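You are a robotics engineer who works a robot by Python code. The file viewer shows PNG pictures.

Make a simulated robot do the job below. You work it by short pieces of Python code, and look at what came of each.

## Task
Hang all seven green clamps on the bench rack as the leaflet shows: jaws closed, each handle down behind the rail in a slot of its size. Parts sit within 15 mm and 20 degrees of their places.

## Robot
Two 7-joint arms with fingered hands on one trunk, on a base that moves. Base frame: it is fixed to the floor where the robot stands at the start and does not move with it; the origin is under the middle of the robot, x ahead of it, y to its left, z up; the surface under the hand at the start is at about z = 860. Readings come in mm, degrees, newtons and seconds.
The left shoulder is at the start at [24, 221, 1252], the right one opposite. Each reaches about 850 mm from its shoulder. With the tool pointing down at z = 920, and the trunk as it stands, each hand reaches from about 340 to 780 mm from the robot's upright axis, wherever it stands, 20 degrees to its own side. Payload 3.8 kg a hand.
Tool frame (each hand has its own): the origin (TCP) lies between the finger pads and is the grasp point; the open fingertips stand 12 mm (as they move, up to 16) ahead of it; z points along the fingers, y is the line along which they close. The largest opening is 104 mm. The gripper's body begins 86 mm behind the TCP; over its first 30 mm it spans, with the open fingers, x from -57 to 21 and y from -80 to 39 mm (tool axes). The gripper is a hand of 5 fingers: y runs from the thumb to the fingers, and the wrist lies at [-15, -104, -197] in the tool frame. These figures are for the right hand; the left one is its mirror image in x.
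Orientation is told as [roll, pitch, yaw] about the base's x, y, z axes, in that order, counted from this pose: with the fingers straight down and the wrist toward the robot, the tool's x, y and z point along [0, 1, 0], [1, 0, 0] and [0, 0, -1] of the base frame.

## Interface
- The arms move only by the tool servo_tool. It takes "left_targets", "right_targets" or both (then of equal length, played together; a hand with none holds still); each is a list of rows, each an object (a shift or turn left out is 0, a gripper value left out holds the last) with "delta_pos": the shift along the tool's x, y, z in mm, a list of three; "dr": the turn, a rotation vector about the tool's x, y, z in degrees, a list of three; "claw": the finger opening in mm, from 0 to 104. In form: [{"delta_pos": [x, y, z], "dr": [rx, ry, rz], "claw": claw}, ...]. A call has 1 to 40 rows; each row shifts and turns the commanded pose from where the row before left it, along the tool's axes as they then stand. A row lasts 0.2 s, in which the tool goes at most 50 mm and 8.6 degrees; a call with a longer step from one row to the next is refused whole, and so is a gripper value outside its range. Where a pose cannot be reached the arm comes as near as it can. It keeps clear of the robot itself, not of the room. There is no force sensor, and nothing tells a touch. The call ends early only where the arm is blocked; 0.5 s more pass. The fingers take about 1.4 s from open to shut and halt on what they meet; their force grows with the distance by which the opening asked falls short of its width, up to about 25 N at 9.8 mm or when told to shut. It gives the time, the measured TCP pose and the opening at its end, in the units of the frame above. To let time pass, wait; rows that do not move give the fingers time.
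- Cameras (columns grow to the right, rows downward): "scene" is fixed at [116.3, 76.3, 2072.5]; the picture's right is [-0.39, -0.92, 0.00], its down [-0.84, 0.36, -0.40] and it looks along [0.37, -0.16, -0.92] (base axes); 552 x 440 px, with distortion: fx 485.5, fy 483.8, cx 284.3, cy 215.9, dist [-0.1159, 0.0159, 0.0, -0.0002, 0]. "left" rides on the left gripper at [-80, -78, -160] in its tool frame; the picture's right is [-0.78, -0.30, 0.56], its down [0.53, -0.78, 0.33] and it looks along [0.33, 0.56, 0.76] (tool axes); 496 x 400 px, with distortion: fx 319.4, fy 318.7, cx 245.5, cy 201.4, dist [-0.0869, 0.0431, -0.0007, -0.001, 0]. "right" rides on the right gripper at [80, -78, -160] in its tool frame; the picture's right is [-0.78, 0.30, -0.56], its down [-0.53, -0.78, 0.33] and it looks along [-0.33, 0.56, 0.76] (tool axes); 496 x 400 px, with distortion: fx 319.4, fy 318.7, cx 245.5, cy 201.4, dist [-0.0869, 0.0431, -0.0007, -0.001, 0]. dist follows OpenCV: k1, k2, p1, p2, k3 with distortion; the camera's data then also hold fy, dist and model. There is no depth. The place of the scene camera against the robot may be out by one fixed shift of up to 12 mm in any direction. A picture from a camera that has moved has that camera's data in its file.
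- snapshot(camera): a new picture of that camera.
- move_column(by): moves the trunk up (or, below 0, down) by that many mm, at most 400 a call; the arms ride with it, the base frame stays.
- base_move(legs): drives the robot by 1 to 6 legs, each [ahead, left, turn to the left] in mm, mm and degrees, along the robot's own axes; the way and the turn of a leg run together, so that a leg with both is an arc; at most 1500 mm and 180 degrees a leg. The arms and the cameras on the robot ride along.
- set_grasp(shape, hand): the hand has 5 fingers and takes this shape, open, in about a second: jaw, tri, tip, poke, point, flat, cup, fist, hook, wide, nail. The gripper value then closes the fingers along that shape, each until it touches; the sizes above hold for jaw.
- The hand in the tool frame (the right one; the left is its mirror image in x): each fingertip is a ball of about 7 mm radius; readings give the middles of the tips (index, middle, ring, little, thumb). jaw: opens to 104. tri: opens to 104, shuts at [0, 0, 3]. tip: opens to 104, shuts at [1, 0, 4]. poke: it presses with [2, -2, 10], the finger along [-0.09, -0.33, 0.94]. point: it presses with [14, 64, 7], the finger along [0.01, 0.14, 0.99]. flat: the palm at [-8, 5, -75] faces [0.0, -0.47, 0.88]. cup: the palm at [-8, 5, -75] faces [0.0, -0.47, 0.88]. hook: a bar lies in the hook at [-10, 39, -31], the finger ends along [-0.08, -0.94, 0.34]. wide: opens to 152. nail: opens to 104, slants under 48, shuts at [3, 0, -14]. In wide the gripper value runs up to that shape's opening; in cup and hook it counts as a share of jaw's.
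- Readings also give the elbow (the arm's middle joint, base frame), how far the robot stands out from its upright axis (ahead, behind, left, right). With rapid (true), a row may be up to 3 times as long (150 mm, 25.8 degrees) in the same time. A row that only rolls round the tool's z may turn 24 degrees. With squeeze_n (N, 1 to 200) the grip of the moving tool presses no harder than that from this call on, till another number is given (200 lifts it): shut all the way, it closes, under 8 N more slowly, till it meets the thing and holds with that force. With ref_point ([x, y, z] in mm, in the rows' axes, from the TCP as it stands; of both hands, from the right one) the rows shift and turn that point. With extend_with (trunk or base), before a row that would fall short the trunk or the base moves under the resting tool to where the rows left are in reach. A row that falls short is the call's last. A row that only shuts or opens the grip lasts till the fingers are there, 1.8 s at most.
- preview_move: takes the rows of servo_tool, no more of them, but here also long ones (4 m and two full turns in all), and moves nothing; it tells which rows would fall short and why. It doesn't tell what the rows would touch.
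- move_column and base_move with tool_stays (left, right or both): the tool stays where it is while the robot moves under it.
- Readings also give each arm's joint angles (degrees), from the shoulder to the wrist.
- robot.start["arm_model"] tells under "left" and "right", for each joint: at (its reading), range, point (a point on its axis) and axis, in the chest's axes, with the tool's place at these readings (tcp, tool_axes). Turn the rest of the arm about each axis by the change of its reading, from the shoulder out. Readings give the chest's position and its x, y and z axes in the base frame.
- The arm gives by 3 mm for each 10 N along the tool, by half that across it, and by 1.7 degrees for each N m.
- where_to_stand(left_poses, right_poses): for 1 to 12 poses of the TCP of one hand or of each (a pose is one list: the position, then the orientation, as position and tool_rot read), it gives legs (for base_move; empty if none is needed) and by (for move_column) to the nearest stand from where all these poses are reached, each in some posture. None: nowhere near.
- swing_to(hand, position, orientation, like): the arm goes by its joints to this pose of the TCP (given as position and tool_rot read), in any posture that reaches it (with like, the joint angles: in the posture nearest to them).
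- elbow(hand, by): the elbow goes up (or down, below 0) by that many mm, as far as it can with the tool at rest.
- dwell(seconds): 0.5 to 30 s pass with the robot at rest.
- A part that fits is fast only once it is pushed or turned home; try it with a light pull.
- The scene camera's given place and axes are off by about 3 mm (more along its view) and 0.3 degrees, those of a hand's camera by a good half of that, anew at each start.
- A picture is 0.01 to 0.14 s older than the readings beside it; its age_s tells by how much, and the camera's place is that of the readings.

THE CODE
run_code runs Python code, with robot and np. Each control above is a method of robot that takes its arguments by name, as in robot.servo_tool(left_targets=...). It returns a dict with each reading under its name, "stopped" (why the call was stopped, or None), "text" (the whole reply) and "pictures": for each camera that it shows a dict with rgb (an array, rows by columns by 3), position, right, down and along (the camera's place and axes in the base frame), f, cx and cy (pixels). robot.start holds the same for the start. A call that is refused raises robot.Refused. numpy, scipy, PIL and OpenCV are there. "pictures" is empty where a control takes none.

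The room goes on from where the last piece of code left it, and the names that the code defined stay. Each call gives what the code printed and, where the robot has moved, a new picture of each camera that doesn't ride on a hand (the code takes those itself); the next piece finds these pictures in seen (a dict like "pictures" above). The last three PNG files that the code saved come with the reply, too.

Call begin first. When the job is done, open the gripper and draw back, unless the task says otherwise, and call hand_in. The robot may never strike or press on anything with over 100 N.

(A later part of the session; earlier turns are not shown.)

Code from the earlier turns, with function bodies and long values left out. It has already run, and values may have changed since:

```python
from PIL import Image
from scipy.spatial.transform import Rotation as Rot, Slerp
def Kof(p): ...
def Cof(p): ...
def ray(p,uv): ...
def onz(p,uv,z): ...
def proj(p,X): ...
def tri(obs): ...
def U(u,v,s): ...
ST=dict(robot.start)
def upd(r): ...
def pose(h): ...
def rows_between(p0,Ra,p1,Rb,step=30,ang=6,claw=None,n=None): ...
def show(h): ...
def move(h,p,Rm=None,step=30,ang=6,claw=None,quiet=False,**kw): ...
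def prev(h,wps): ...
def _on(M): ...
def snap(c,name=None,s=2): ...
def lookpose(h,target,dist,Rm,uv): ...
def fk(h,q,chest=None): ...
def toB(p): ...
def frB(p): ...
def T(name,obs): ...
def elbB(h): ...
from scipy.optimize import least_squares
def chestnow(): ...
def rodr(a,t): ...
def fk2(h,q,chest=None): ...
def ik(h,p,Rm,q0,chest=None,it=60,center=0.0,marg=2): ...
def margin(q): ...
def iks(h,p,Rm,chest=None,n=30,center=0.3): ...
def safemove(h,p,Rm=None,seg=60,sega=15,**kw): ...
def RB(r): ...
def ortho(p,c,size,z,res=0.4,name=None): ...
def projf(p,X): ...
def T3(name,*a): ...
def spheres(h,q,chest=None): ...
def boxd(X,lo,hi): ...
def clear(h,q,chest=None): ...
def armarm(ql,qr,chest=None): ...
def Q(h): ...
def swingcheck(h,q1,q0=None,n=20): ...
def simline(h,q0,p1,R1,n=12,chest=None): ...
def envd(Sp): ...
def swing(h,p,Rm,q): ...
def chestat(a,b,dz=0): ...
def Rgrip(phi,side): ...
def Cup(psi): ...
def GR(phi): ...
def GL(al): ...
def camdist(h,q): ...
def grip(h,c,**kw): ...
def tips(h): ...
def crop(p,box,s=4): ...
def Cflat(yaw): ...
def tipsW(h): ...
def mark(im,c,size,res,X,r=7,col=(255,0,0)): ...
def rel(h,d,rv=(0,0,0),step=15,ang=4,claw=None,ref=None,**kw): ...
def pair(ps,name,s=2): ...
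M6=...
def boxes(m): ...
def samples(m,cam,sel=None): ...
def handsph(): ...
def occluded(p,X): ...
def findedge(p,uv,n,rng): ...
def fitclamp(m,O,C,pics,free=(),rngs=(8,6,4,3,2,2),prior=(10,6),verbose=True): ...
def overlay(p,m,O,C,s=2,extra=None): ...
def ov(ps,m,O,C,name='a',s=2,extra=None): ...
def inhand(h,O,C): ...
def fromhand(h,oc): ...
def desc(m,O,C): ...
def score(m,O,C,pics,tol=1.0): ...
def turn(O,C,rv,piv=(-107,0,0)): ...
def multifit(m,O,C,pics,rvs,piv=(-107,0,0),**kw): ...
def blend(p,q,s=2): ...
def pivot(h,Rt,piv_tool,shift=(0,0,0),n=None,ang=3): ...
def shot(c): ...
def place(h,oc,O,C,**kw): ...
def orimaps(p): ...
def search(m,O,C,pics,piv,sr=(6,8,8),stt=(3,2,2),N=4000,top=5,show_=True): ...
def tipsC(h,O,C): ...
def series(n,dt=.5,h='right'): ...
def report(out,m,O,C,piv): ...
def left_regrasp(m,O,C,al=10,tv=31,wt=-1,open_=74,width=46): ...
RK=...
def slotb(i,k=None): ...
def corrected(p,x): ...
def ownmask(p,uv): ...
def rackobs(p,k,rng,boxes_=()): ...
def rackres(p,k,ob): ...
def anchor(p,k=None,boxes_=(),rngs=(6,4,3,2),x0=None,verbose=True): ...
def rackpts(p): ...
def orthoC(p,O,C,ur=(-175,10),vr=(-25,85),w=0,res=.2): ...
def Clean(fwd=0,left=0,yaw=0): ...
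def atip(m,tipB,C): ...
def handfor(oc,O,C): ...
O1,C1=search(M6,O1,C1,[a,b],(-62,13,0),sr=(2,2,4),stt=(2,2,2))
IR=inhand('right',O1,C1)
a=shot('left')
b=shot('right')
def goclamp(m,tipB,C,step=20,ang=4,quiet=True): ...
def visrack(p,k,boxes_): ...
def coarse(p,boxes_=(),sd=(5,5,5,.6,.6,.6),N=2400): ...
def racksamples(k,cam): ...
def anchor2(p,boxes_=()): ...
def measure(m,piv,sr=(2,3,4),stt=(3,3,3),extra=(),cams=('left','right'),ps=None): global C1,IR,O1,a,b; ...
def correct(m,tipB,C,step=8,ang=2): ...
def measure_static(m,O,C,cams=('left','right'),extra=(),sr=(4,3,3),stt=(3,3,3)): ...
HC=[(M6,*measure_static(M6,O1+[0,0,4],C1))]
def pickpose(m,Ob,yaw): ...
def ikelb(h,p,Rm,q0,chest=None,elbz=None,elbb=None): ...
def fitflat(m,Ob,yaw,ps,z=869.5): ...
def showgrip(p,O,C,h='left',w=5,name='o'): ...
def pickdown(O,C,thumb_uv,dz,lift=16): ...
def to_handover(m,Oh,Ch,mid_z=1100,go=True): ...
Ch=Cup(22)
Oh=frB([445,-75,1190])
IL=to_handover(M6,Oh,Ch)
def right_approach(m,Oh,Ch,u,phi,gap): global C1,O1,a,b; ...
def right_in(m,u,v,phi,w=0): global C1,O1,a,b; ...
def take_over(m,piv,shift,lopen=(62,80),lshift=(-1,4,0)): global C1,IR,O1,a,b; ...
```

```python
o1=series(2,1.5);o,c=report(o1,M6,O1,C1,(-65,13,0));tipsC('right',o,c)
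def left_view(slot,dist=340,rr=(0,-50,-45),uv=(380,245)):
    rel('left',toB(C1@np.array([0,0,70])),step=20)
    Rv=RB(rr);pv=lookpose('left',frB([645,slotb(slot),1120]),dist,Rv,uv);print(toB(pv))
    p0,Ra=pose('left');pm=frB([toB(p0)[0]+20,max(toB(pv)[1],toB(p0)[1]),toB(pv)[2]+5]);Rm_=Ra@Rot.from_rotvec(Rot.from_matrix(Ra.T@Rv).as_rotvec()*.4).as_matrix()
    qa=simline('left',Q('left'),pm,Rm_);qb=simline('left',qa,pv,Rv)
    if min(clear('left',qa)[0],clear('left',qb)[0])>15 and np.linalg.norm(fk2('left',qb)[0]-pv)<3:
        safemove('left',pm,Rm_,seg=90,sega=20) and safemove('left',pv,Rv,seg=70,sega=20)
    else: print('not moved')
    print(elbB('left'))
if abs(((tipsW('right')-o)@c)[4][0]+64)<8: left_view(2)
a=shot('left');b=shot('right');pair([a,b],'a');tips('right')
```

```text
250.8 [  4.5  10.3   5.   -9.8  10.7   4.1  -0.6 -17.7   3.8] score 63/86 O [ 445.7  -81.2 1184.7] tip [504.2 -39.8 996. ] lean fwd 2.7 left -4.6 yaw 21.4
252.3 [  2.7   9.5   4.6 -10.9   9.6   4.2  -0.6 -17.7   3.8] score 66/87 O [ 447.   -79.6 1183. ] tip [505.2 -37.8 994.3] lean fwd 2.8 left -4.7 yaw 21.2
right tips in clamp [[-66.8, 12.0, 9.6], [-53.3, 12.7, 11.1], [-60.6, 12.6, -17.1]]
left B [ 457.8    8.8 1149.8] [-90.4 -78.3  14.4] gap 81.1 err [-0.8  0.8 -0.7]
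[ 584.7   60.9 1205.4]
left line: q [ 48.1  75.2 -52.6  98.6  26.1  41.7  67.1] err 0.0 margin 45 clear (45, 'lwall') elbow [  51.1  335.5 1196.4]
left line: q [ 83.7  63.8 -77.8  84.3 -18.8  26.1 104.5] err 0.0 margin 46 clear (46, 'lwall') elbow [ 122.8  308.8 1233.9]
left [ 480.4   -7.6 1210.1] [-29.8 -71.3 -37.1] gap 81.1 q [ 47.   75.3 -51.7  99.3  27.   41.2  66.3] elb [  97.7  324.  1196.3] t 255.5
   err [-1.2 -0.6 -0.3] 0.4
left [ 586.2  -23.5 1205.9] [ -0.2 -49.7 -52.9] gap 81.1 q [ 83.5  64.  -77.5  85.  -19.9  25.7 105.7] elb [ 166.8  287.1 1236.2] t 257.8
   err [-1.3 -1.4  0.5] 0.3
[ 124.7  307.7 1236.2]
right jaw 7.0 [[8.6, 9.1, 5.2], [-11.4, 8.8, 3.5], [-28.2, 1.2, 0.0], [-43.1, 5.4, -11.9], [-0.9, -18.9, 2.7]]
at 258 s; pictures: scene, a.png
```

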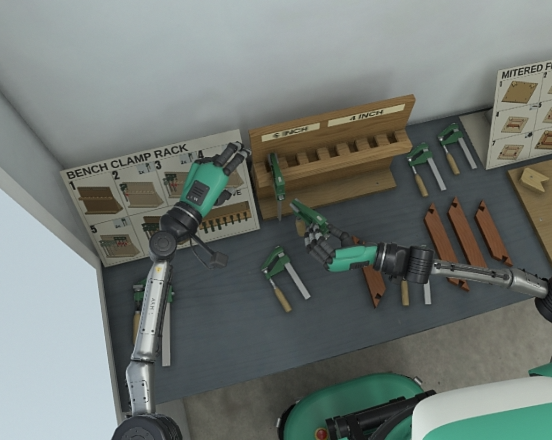

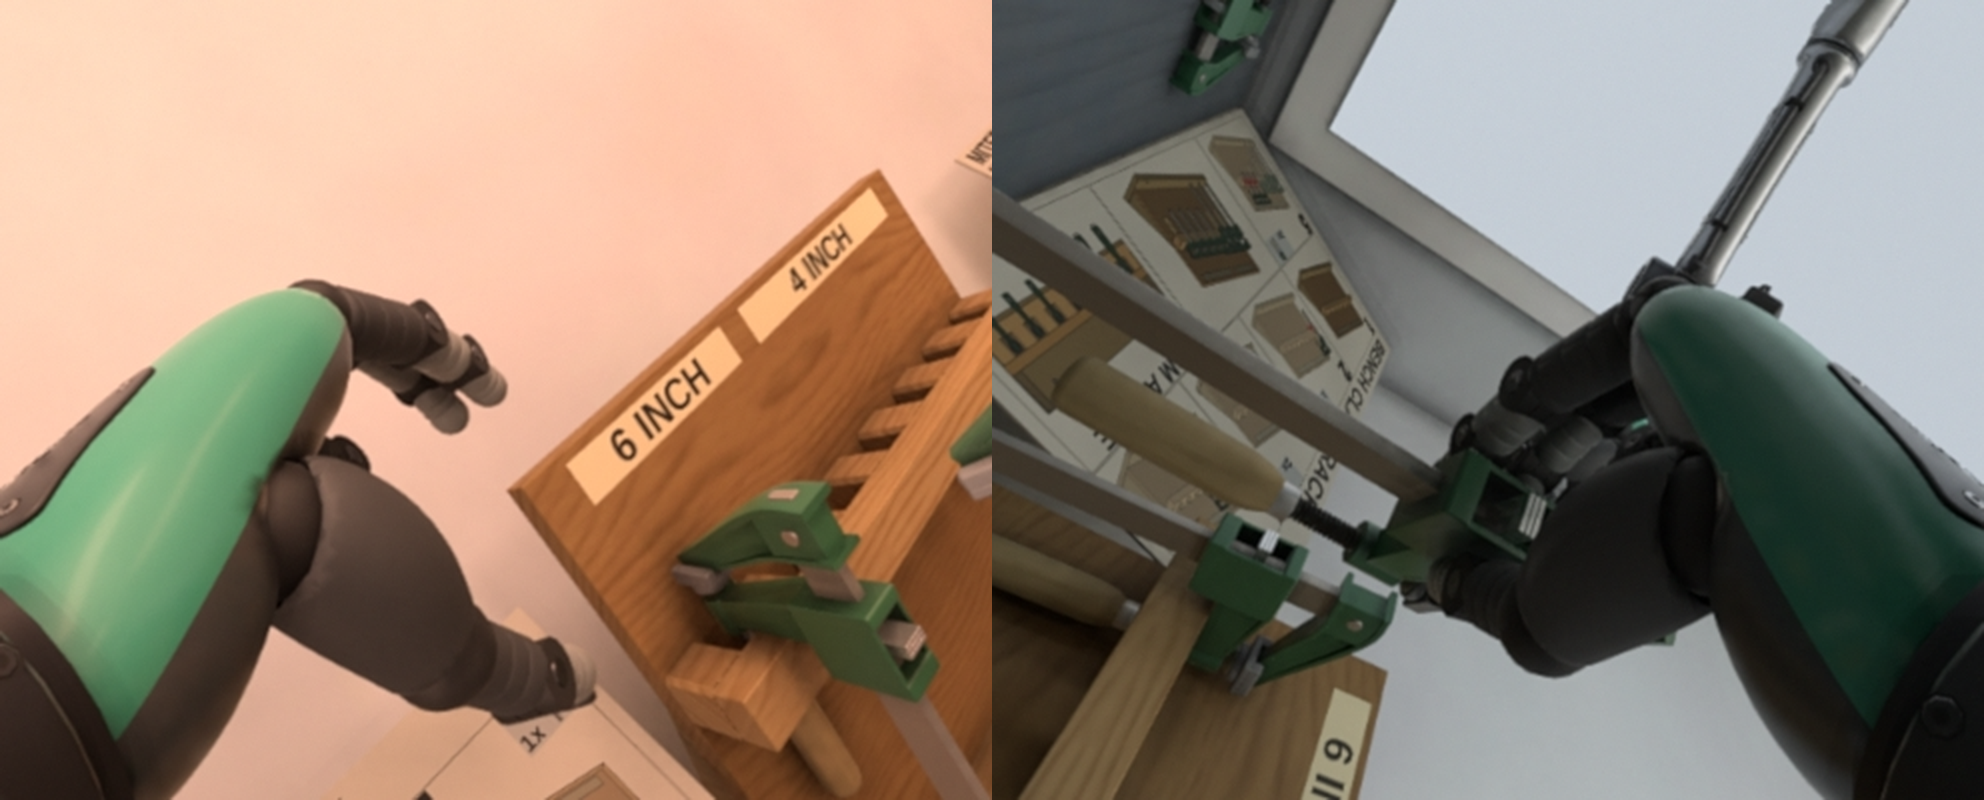

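```python
O1,C1=fromhand('right',IR);O1,C1=search(M6,O1,C1,[b],(-65,13,0),sr=(2,4,3),stt=(1.2,1.2,1.2));tipsC('right',O1,C1);IR=inhand('right',O1,C1)
OFF=np.array([4.,-1.3,4.])
goclamp(M6,np.array([530,-92,1110])-OFF,Clean(4,0,9),step=22)
goclamp(M6,np.array([646,slotb(2),1100])-OFF,Clean(-2.5,0,6),step=18,quiet=False)
tip=measure(M6,(-62,13,0),extra=HC);tips('right')
```

```text
score 63/85 O [ 447.3  -76.8 1185.9] tip [502.3 -48.2 993.8] lean fwd 3.2 left 0.6 yaw 25.0
right tips in clamp [[-74.0, 14.6, 11.4], [-54.0, 13.8, 11.6], [-63.8, 11.8, -16.3]]
right [ 558.3 -160.1 1216.2] [-89.8   1.4  86.6] gap 7.6 q [ 61.5  20.2 -56.   97.2  18.4 -31.3 -52. ] elb [ 154.  -487.4 1119.8] t 261.6
   err [ 1.3 -0.1 -0.4] 0.3
left anchor n 63 inl 58 [4.78, -0.53, 1.41, 0.18, 0.02, -0.21]
right anchor n 54 inl 52 [2.6, 0.48, 4.21, 0.0, -0.17, -0.41]
score 99/157 O [ 567.6  -86.1 1285.3] tip [ 632.6  -75.6 1094.4] lean fwd 2.1 left -1.4 yaw 4.6
IR [-64.3  -6.4 -11.1] [-0.3  2.   3. ]
right jaw 7.6 [[8.0, 10.0, 5.1], [-11.9, 10.0, 4.0], [-27.4, 1.8, -0.1], [-42.1, 5.3, -11.8], [-0.9, -18.9, 2.7]]
at 262 s; pictures: scene, a.png
```

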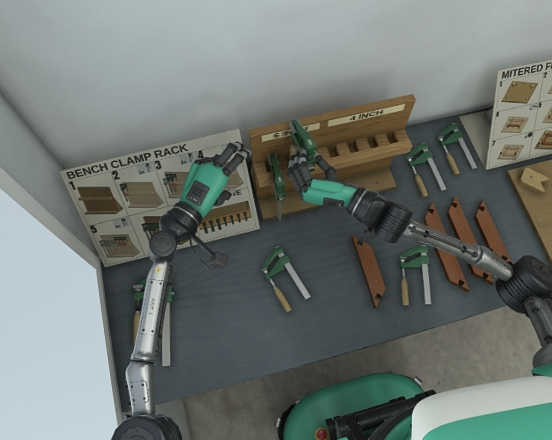

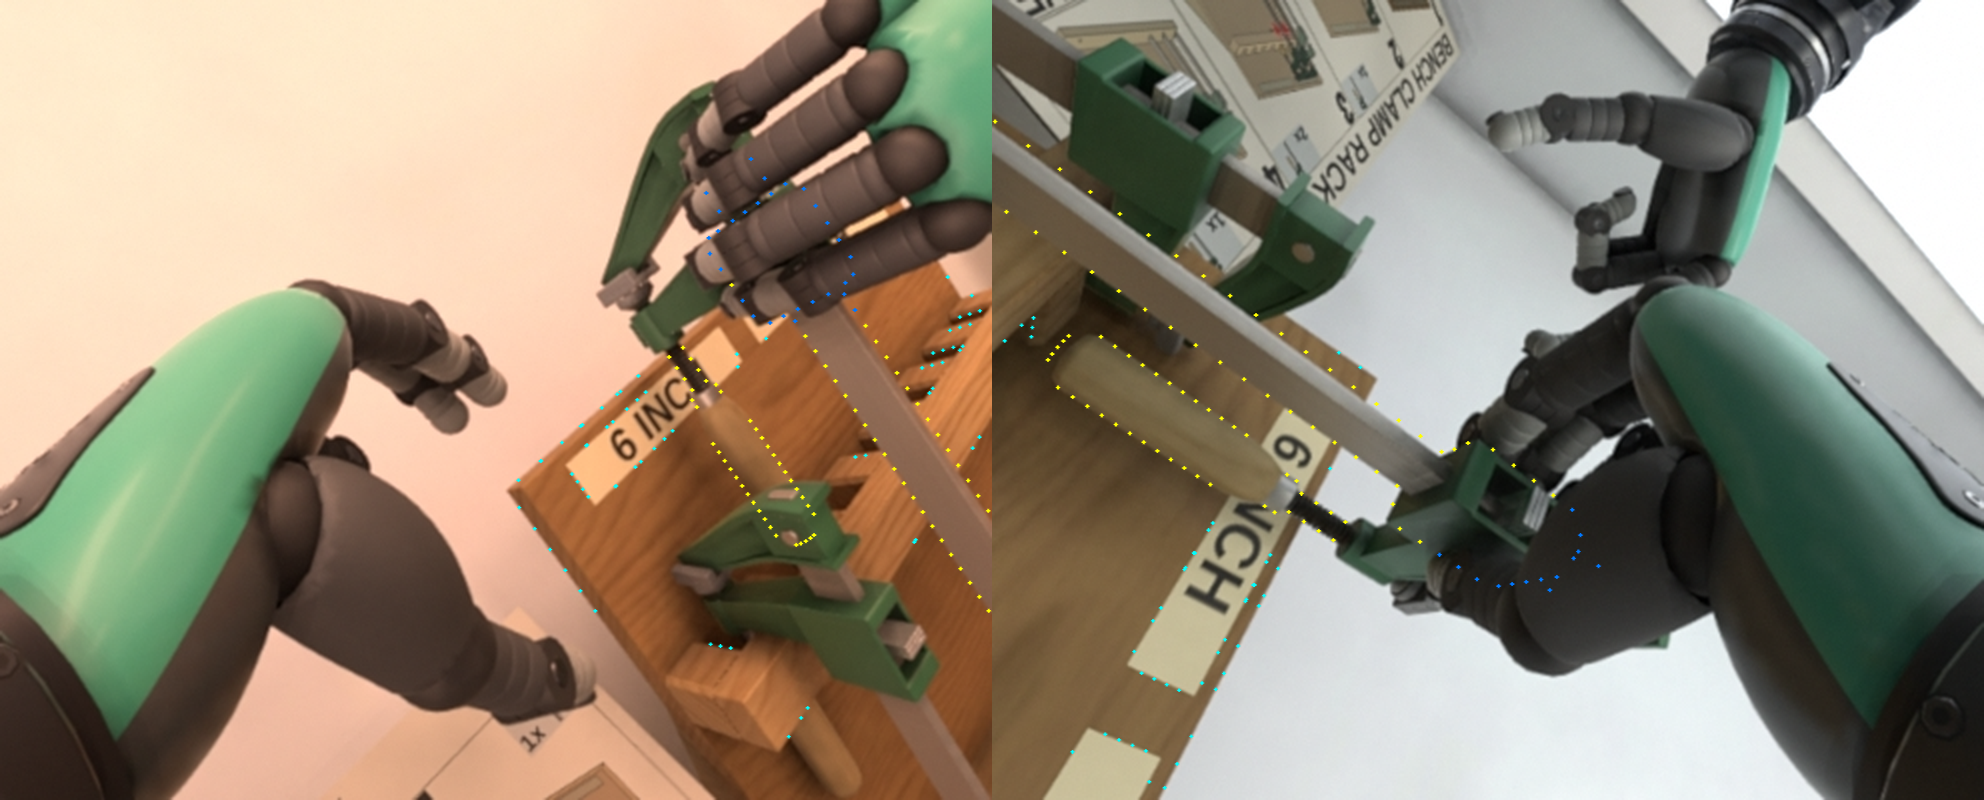

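```python
def clampsph(m,O,C):
    L_=[];s=m['vh']/72.3
    for t in np.linspace(0,1,8):
        L_.append([(-12-28*t)*s,(-6+84*t)*s,0,(15-3*t)*s]);L_.append([(-64-4*t)*s,(10+66*t)*s,0,14*s])
    for u in(-52,-66,-80):
        for v in(-8,8):L_.append([u*s*(1 if m is M6 else .8),v*s,0,14*s])
    for u in np.arange(-20,-m['Lb'],-9):L_.append([u,0,0,m['bw']])
    for u in np.arange(-75*s,-m['Lh'],-9):L_.append([u,m['vh'],0,m['r']+1])
    L_=np.array(L_);return np.c_[L_[:,:3]@C.T+O-frB(OFF),L_[:,3]]
def shot(c):
    p=snap(c);p['occ']=np.vstack([handsph()]+[clampsph(*hc) for hc in HC if OCC]);p['poses']={h:pose(h) for h in('left','right')};p['cam']=c;return p
OCC=True
correct(M6,[651.5,slotb(2),1091],Clean(-2.5,0,6))
tip=measure(M6,(-62,13,0));tips('right');print(ST['t'])
```

```text
right B [ 584.5  -80.2 1209.2] [-94.3   3.2  87.3] gap 7.4 err [-0.  -0.2  1.4]
left anchor n 68 inl 63 [5.08, -0.39, 1.32, 0.15, 0.03, -0.26]
right anchor n 58 inl 54 [3.15, 0.15, 3.58, 0.05, -0.39, -0.55]
score 102/148 O [ 573.3  -82.5 1276.6] tip [ 648.1  -84.9 1089.1] lean fwd -0.9 left 3.3 yaw 6.7
IR [-63.7  -3.2  -9.5] [-1.9  4.1 -0.1]
right jaw 7.4 [[9.8, 9.3, 4.3], [-11.4, 9.1, 3.6], [-27.4, 1.8, -0.1], [-39.4, 7.2, -12.4], [0.2, -19.6, 2.6]]
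263.4
at 263 s; pictures: scene, a.png
```

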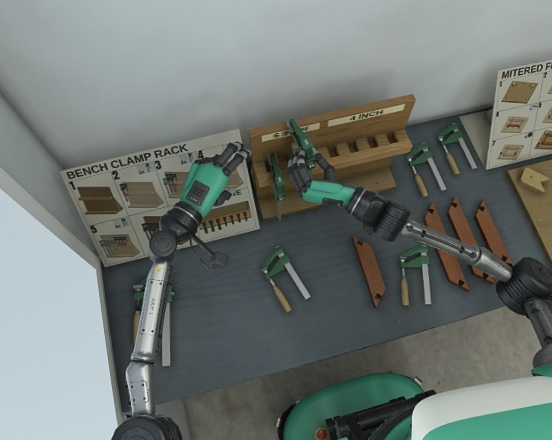

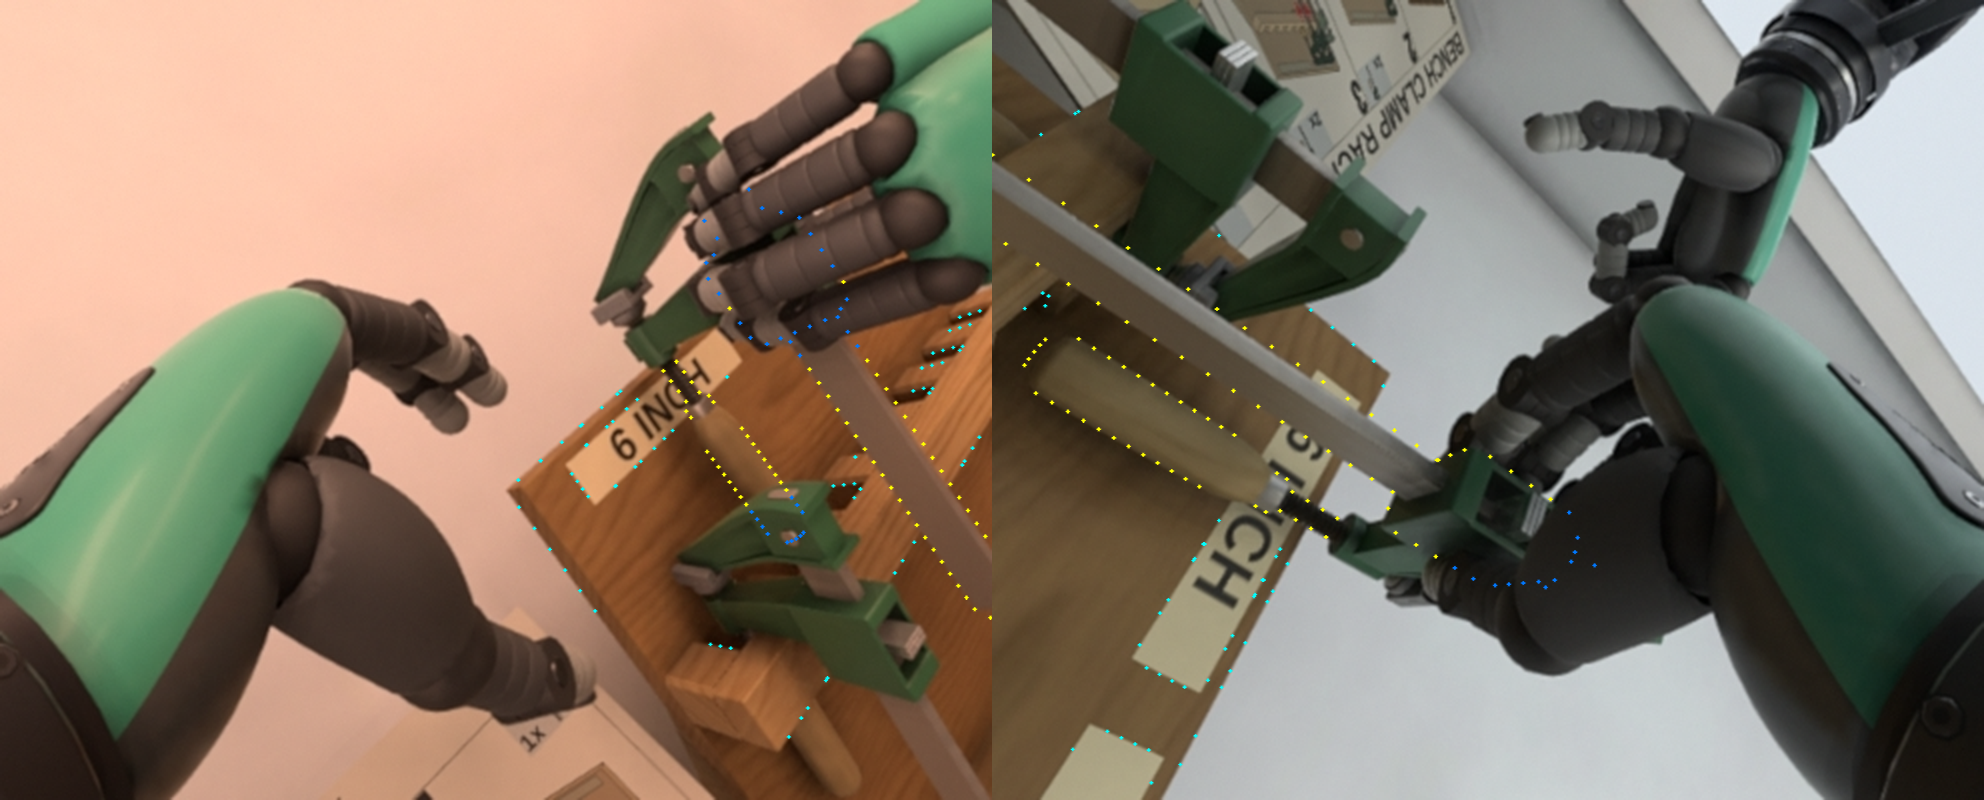

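```python
for i in range(3):
    upd(robot.dwell(seconds=1));tip=measure(M6,(-62,13,0),sr=(2,3,3),stt=(1.5,1.5,1.5));tips('right')
print(((tipsW('right')+frB(OFF)-O1)@C1).round(1).tolist())
```

```text
left anchor n 66 inl 62 [5.24, -0.38, 1.52, 0.15, 0.08, -0.26]
right anchor n 55 inl 55 [5.21, -1.35, 0.14, -0.06, -1.35, -0.19]
score 99/154 O [ 573.1  -86.  1276.4] tip [ 650.5  -74.3 1090.3] lean fwd -1.6 left -2.0 yaw 4.0
IR [-64.7  -6.5  -8.9] [1.4 3.9 5.2]
right jaw 7.4 [[6.2, 10.8, 4.4], [-10.3, 9.4, 4.1], [-28.1, 1.9, -0.9], [-41.8, 7.0, -13.7], [0.5, -18.1, 2.4]]
left anchor n 68 inl 61 [5.05, -0.36, 1.22, 0.14, 0.02, -0.26]
right anchor n 48 inl 48 [1.96, 2.54, 4.38, 0.18, -0.15, -1.16]
score 100/151 O [ 573.6  -85.4 1278. ] tip [ 648.8  -73.8 1091. ] lean fwd -0.9 left -2.3 yaw 3.1
IR [-64.4  -6.9  -9.9] [1.4 3.4 5.3]
right jaw 7.3 [[6.2, 10.8, 4.4], [-10.3, 9.4, 4.1], [-28.1, 1.9, -0.9], [-41.8, 7.0, -13.7], [0.5, -18.1, 2.4]]
left anchor n 68 inl 61 [4.96, -0.47, 1.31, 0.15, 0.02, -0.23]
right anchor n 50 inl 47 [1.85, 3.06, 4.27, 0.27, -0.15, -1.26]
score 100/151 O [ 573.5  -85.  1278.1] tip [ 648.7  -74.7 1091. ] lean fwd -0.9 left -2.0 yaw 3.0
IR [-64.5  -6.4 -10. ] [1.3 3.5 4.8]
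right jaw 7.3 [[6.2, 10.8, 4.4], [-10.3, 9.4, 4.1], [-28.1, 1.9, -0.9], [-41.8, 7.0, -13.7], [0.5, -18.1, 2.4]]
[[-72.1, 18.3, 10.9], [-55.6, 17.1, 10.9], [-37.5, 11.4, 4.8], [-25.0, -2.4, 10.4], [-64.0, 17.2, -17.4]]
at 266 s; pictures: scene, a.png
```

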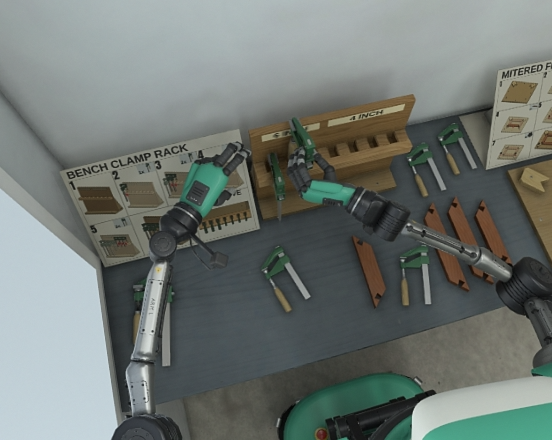

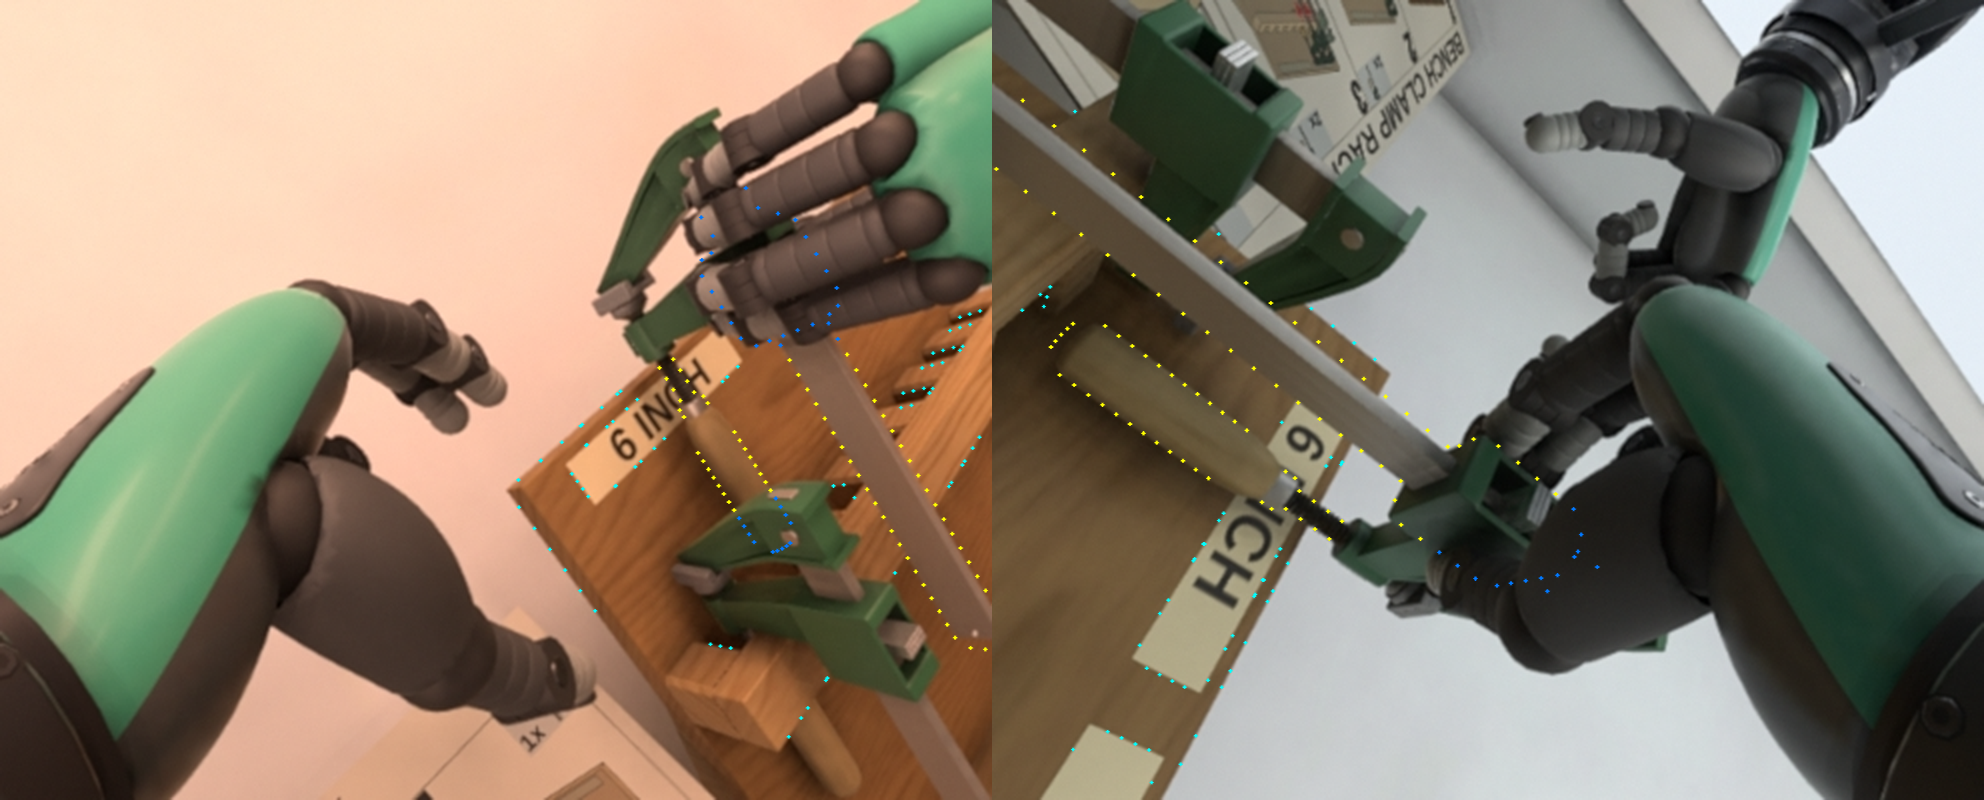

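```python
def try_insert(m,slot,piv,tolb=1.3,zabove=1086,n=4,depth=20):
    tip=toB(O1+C1@np.array([-m['Lh'],m['vh'],0]))
    for i in range(n):
        rel('right',[651.7-tip[0],slotb(slot)-tip[1],zabove-tip[2]],step=4)
        tip=measure(m,piv,sr=(2,3,3),stt=(1.5,1.5,1.5))
        if abs(tip[1]-slotb(slot))<tolb and abs(tip[0]-651.7)<3.5:
            rel('right',[651.7-tip[0],slotb(slot)-tip[1],-depth],step=4)
            tip=measure(m,piv,sr=(3,3,4),stt=(2,2,2));tips('right');return True
    return False
print(try_insert(M6,2,(-62,13,0)))
```

```text
right B [ 587.5  -82.6 1205. ] [-94.3   3.2  87.3] gap 7.3 err [-0.1  0.2  0.8]
left anchor n 68 inl 61 [5.04, -0.5, 1.5, 0.15, 0.06, -0.22]
right anchor n 47 inl 43 [-0.22, -1.15, 4.57, -0.13, -0.25, 0.01]
score 103/156 O [ 574.9  -87.7 1276.5] tip [ 651.9  -77.  1090.2] lean fwd -1.5 left -1.6 yaw 4.3
IR [-67.   -6.9  -7. ] [1.3 2.9 4.8]
right B [ 585.7  -82.5 1185.1] [-94.3   3.1  87.4] gap 7.4 err [-1.6  0.4  0.1]
left anchor n 50 inl 47 [4.95, -0.07, 1.18, 0.03, 0.04, -0.27]
right anchor n 45 inl 45 [7.97, -0.66, -4.01, -0.13, -2.66, -0.08]
score 86/136 O [ 573.5  -87.4 1254. ] tip [ 652.8  -81.4 1068.5] lean fwd -2.2 left -0.1 yaw 4.6
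IR [-67.8  -6.8  -8.2] [0.9 4.7 3.3]
right jaw 7.4 [[5.7, 10.8, 4.5], [-10.3, 9.4, 4.1], [-28.1, 1.9, -0.9], [-41.8, 7.0, -13.7], [-0.9, -19.0, 2.7]]
True
at 269 s; pictures: scene, a.png
```

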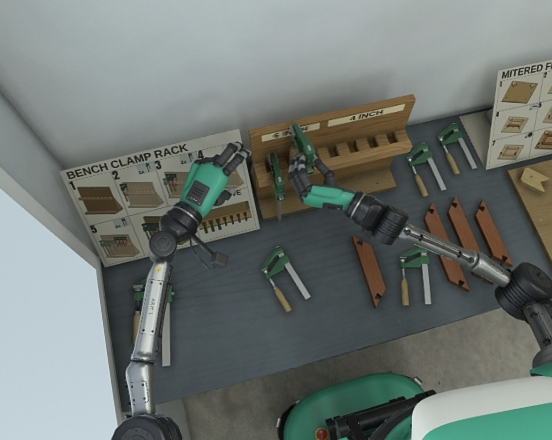

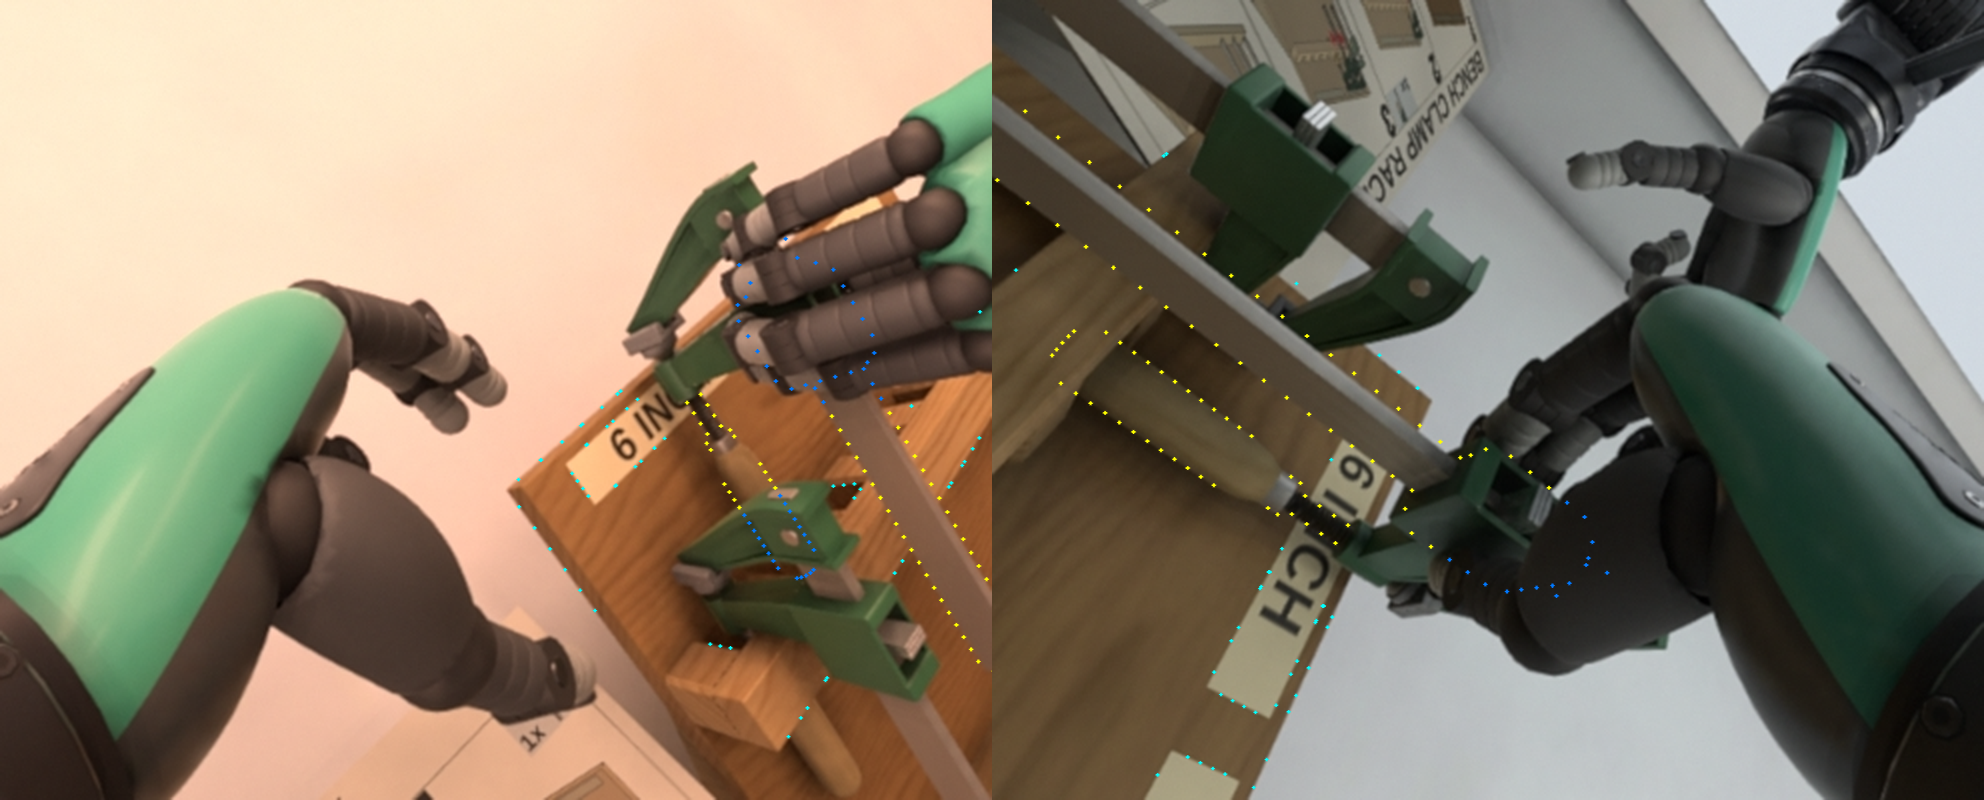

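```python
X0={'left':np.array([4.8,-.6,2,.15,0,-.22]),'right':np.array([2.5,-.5,4.3,0,-.25,-.3])};SIG=np.array([2,2,2,.3,.3,.3])
def anchor(p,k=None,boxes_=(),rngs=(3,2,2),x0=None,verbose=True):
    k=k or RK;findedge(p,np.array([[50.,50]]),np.array([[1.,0]]),2);xm=X0[p['cam']];x=xm.copy() if x0 is None else x0
    for rng in rngs:
        ob=rackobs(corrected(p,x),k,rng,boxes_)
        f=lambda x:np.r_[rackres(corrected(p,x),k,ob),np.tile((x-xm)/SIG*.6/5,25)]
        x=least_squares(f,x,loss='cauchy',f_scale=max(.5,rng/4),max_nfev=10).x
    r=f(x)[:-150]
    if verbose:print(p['cam'],'anchor %d/%d'%(int((np.abs(r)<.7).sum()),len(r)),np.round(x,1).tolist(),end=' ')
    return corrected(p,x)
def anchor2(p,boxes_=()):
    xm=X0[p['cam']];q=corrected(p,xm);q2={k:v for k,v in q.items() if k not in('raw','occ0')};orimaps(p);q2['om']=p['om']
    return anchor(p,boxes_=boxes_,x0=xm+coarse(q2,boxes_,sd=(3,3,3,.4,.4,.4)))
rel('right',[1.5,0.7,-45],step=8)
tip=measure(M6,(-62,13,0),sr=(2,3,3),stt=(1.5,1.5,1.5));sc1=snap('scene')
rel('right',[1.5,0.5,-42],step=7)
tip=measure(M6,(-62,13,0),sr=(2,3,3),stt=(1.5,1.5,1.5));sc2=snap('scene')
Image.fromarray(np.hstack([crop(s_,(255,125,345,225),8) for s_ in(sc1,sc2)])).save('b.png')
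```

```text
right B [ 587.4  -81.4 1138.9] [-94.4   3.1  87.4] gap 7.4 err [ 0.3  0.4 -1.2]
left anchor 87/89 [5.2, -0.9, 2.1, 0.3, 0.1, -0.2] right anchor 43/44 [4.3, -0.3, 5.6, -0.0, -0.2, -0.4] score 69/108 O [ 575.5  -89.6 1208.1] tip [ 653.   -77.6 1022. ] lean fwd -1.7 left -1.6 yaw 5.2
IR [-63.8  -8.9 -11.9] [0.1 2.8 4.6]
right B [ 590.6  -81.4 1096.6] [-94.2   3.5  87.4] gap 7.1 err [ 1.6 -0.5 -0.3]
left anchor 155/160 [5.6, -0.8, 2.2, 0.2, 0.2, -0.2] right anchor 46/47 [3.0, -0.0, 5.3, -0.1, -0.2, -0.3] score 57/93 O [ 575.   -90.6 1164.1] tip [652.  -76.3 978.1] lean fwd -1.6 left -2.0 yaw 6.2
IR [-62.7 -10.9 -14.7] [-0.7  2.6  5.5]
at 272 s; pictures: scene, a.png, b.png
```

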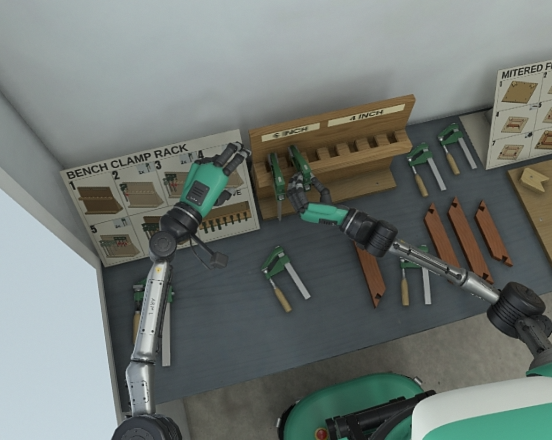

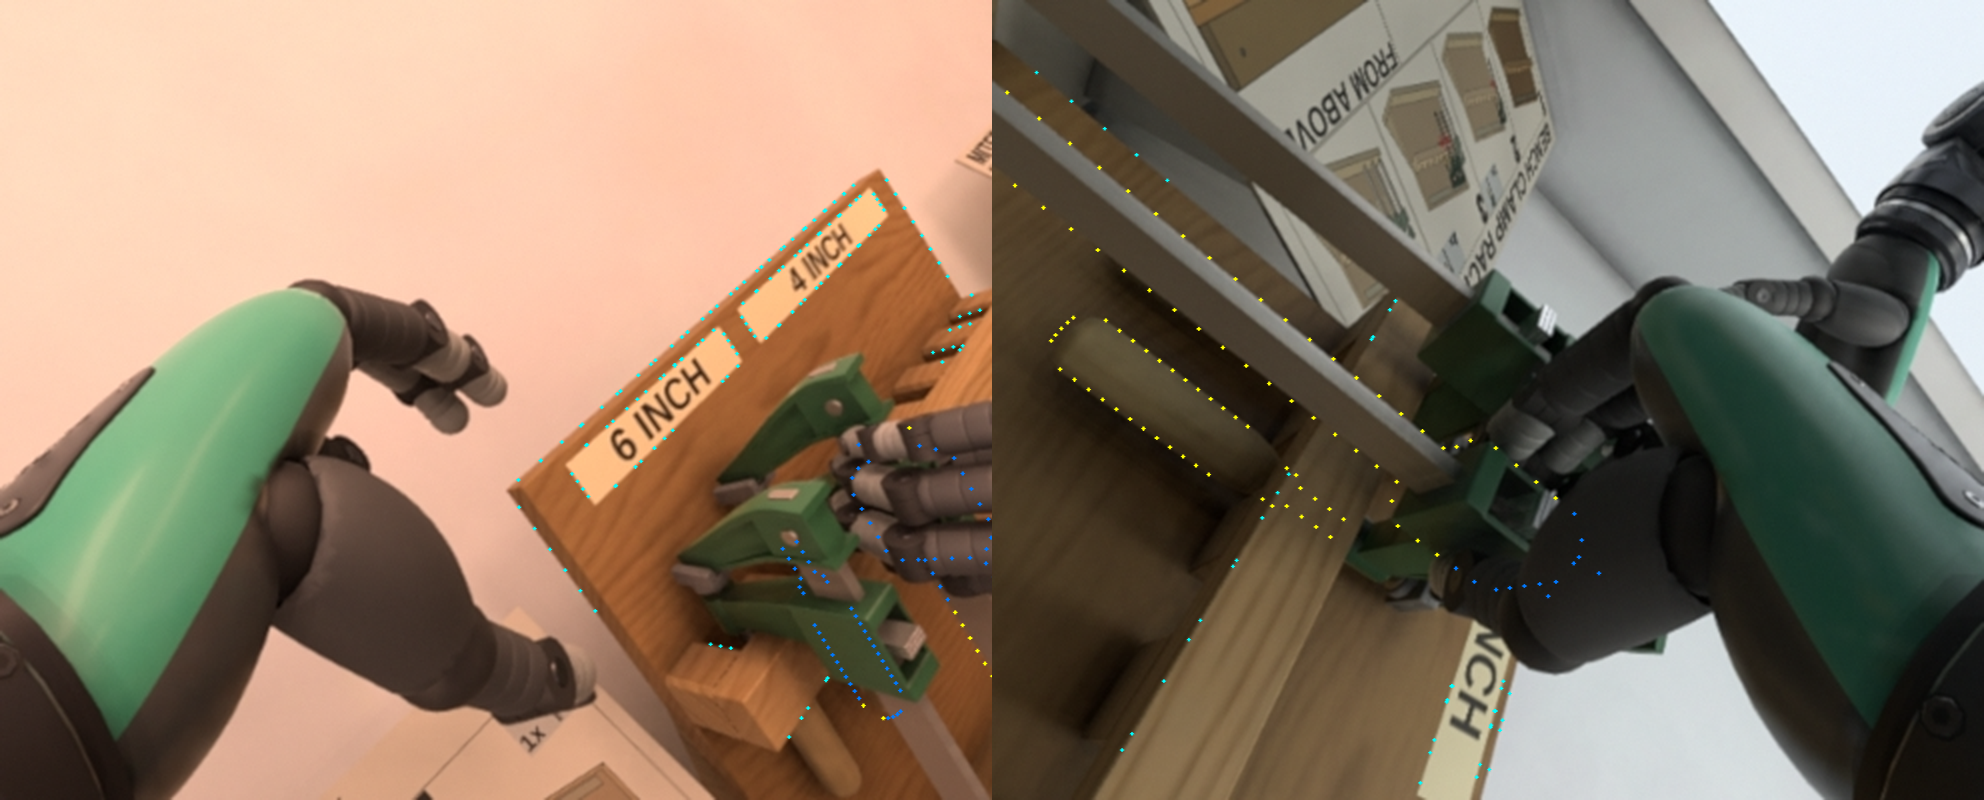

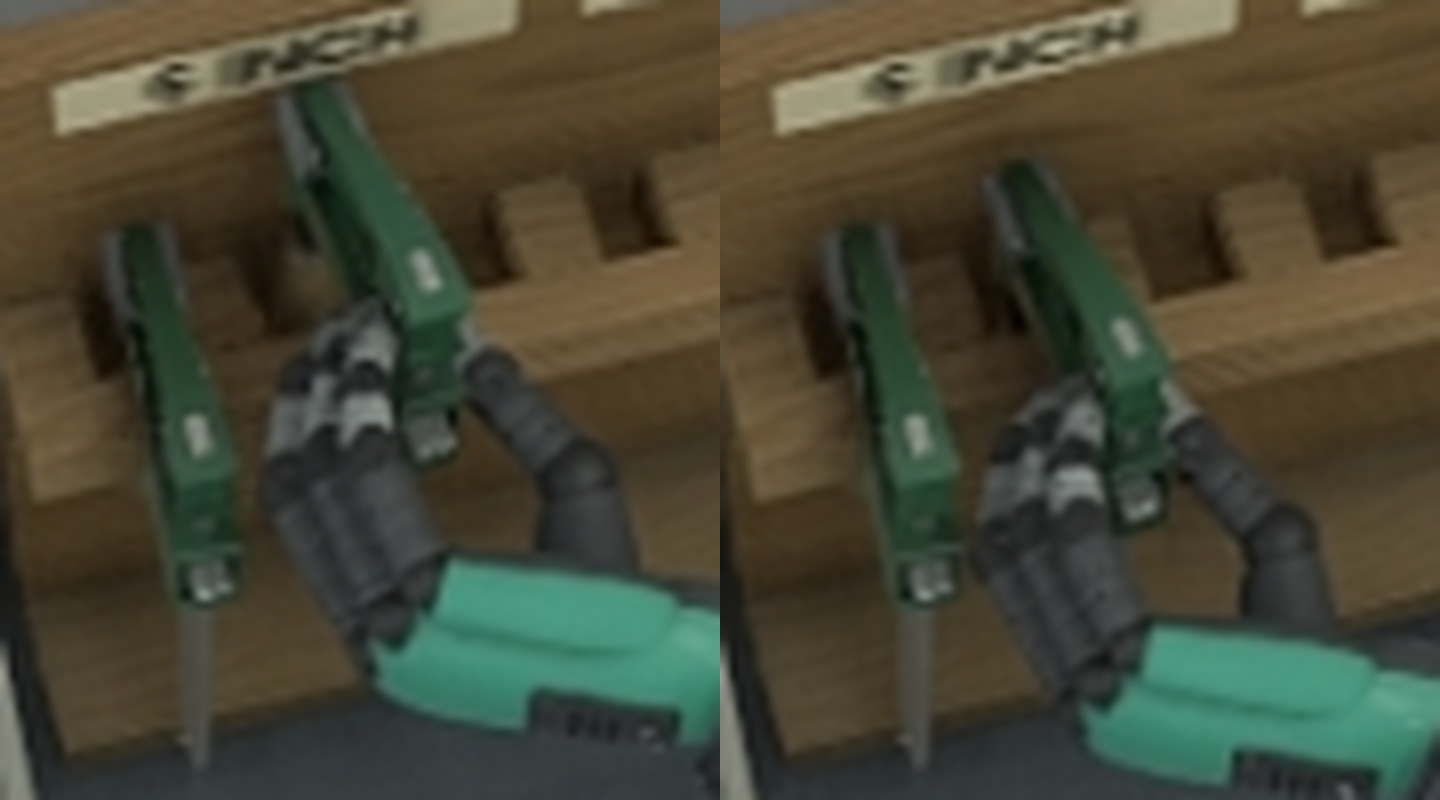

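```python
piv=O1+C1@np.array([-73,42,0])-frB(OFF)
rel('right',[1.5,1.5,-8],[-1.5,-2,0],ref=piv,step=3)
rel('right',[0,0,-6],step=2);tips('right')
tip=measure(M6,(-62,13,0),sr=(2,2,2),stt=(1.5,1.5,1.5))
Image.fromarray(crop(snap('scene'),(255,125,345,225),6)).save('b.png')
```

```text
right B [ 590.6  -79.1 1086.7] [-95.9   5.2  87.2] gap 6.5 err [-1.2  0.6 -1. ]
right B [ 591.2  -80.1 1082.8] [-96.    5.2  87.2] gap 7.2 err [ 0.6 -1.   2.1]
right jaw 7.2 [[5.4, 9.5, 5.0], [-11.8, 9.9, 4.0], [-27.2, 2.8, -0.9], [-42.0, 7.8, -14.1], [-1.8, -18.7, 2.9]]
left anchor 155/161 [5.6, -0.7, 2.1, 0.2, 0.2, -0.2] right anchor 43/45 [2.8, -0.3, 5.3, -0.1, -0.2, -0.3] score 63/91 O [ 572.2  -88.2 1150.3] tip [658.4 -80.3 967.8] lean fwd -4.4 left -0.2 yaw 5.8
IR [-63.1 -10.9 -15.8] [-0.4  1.8  5.1]
at 275 s; pictures: scene, a.png, b.png
```

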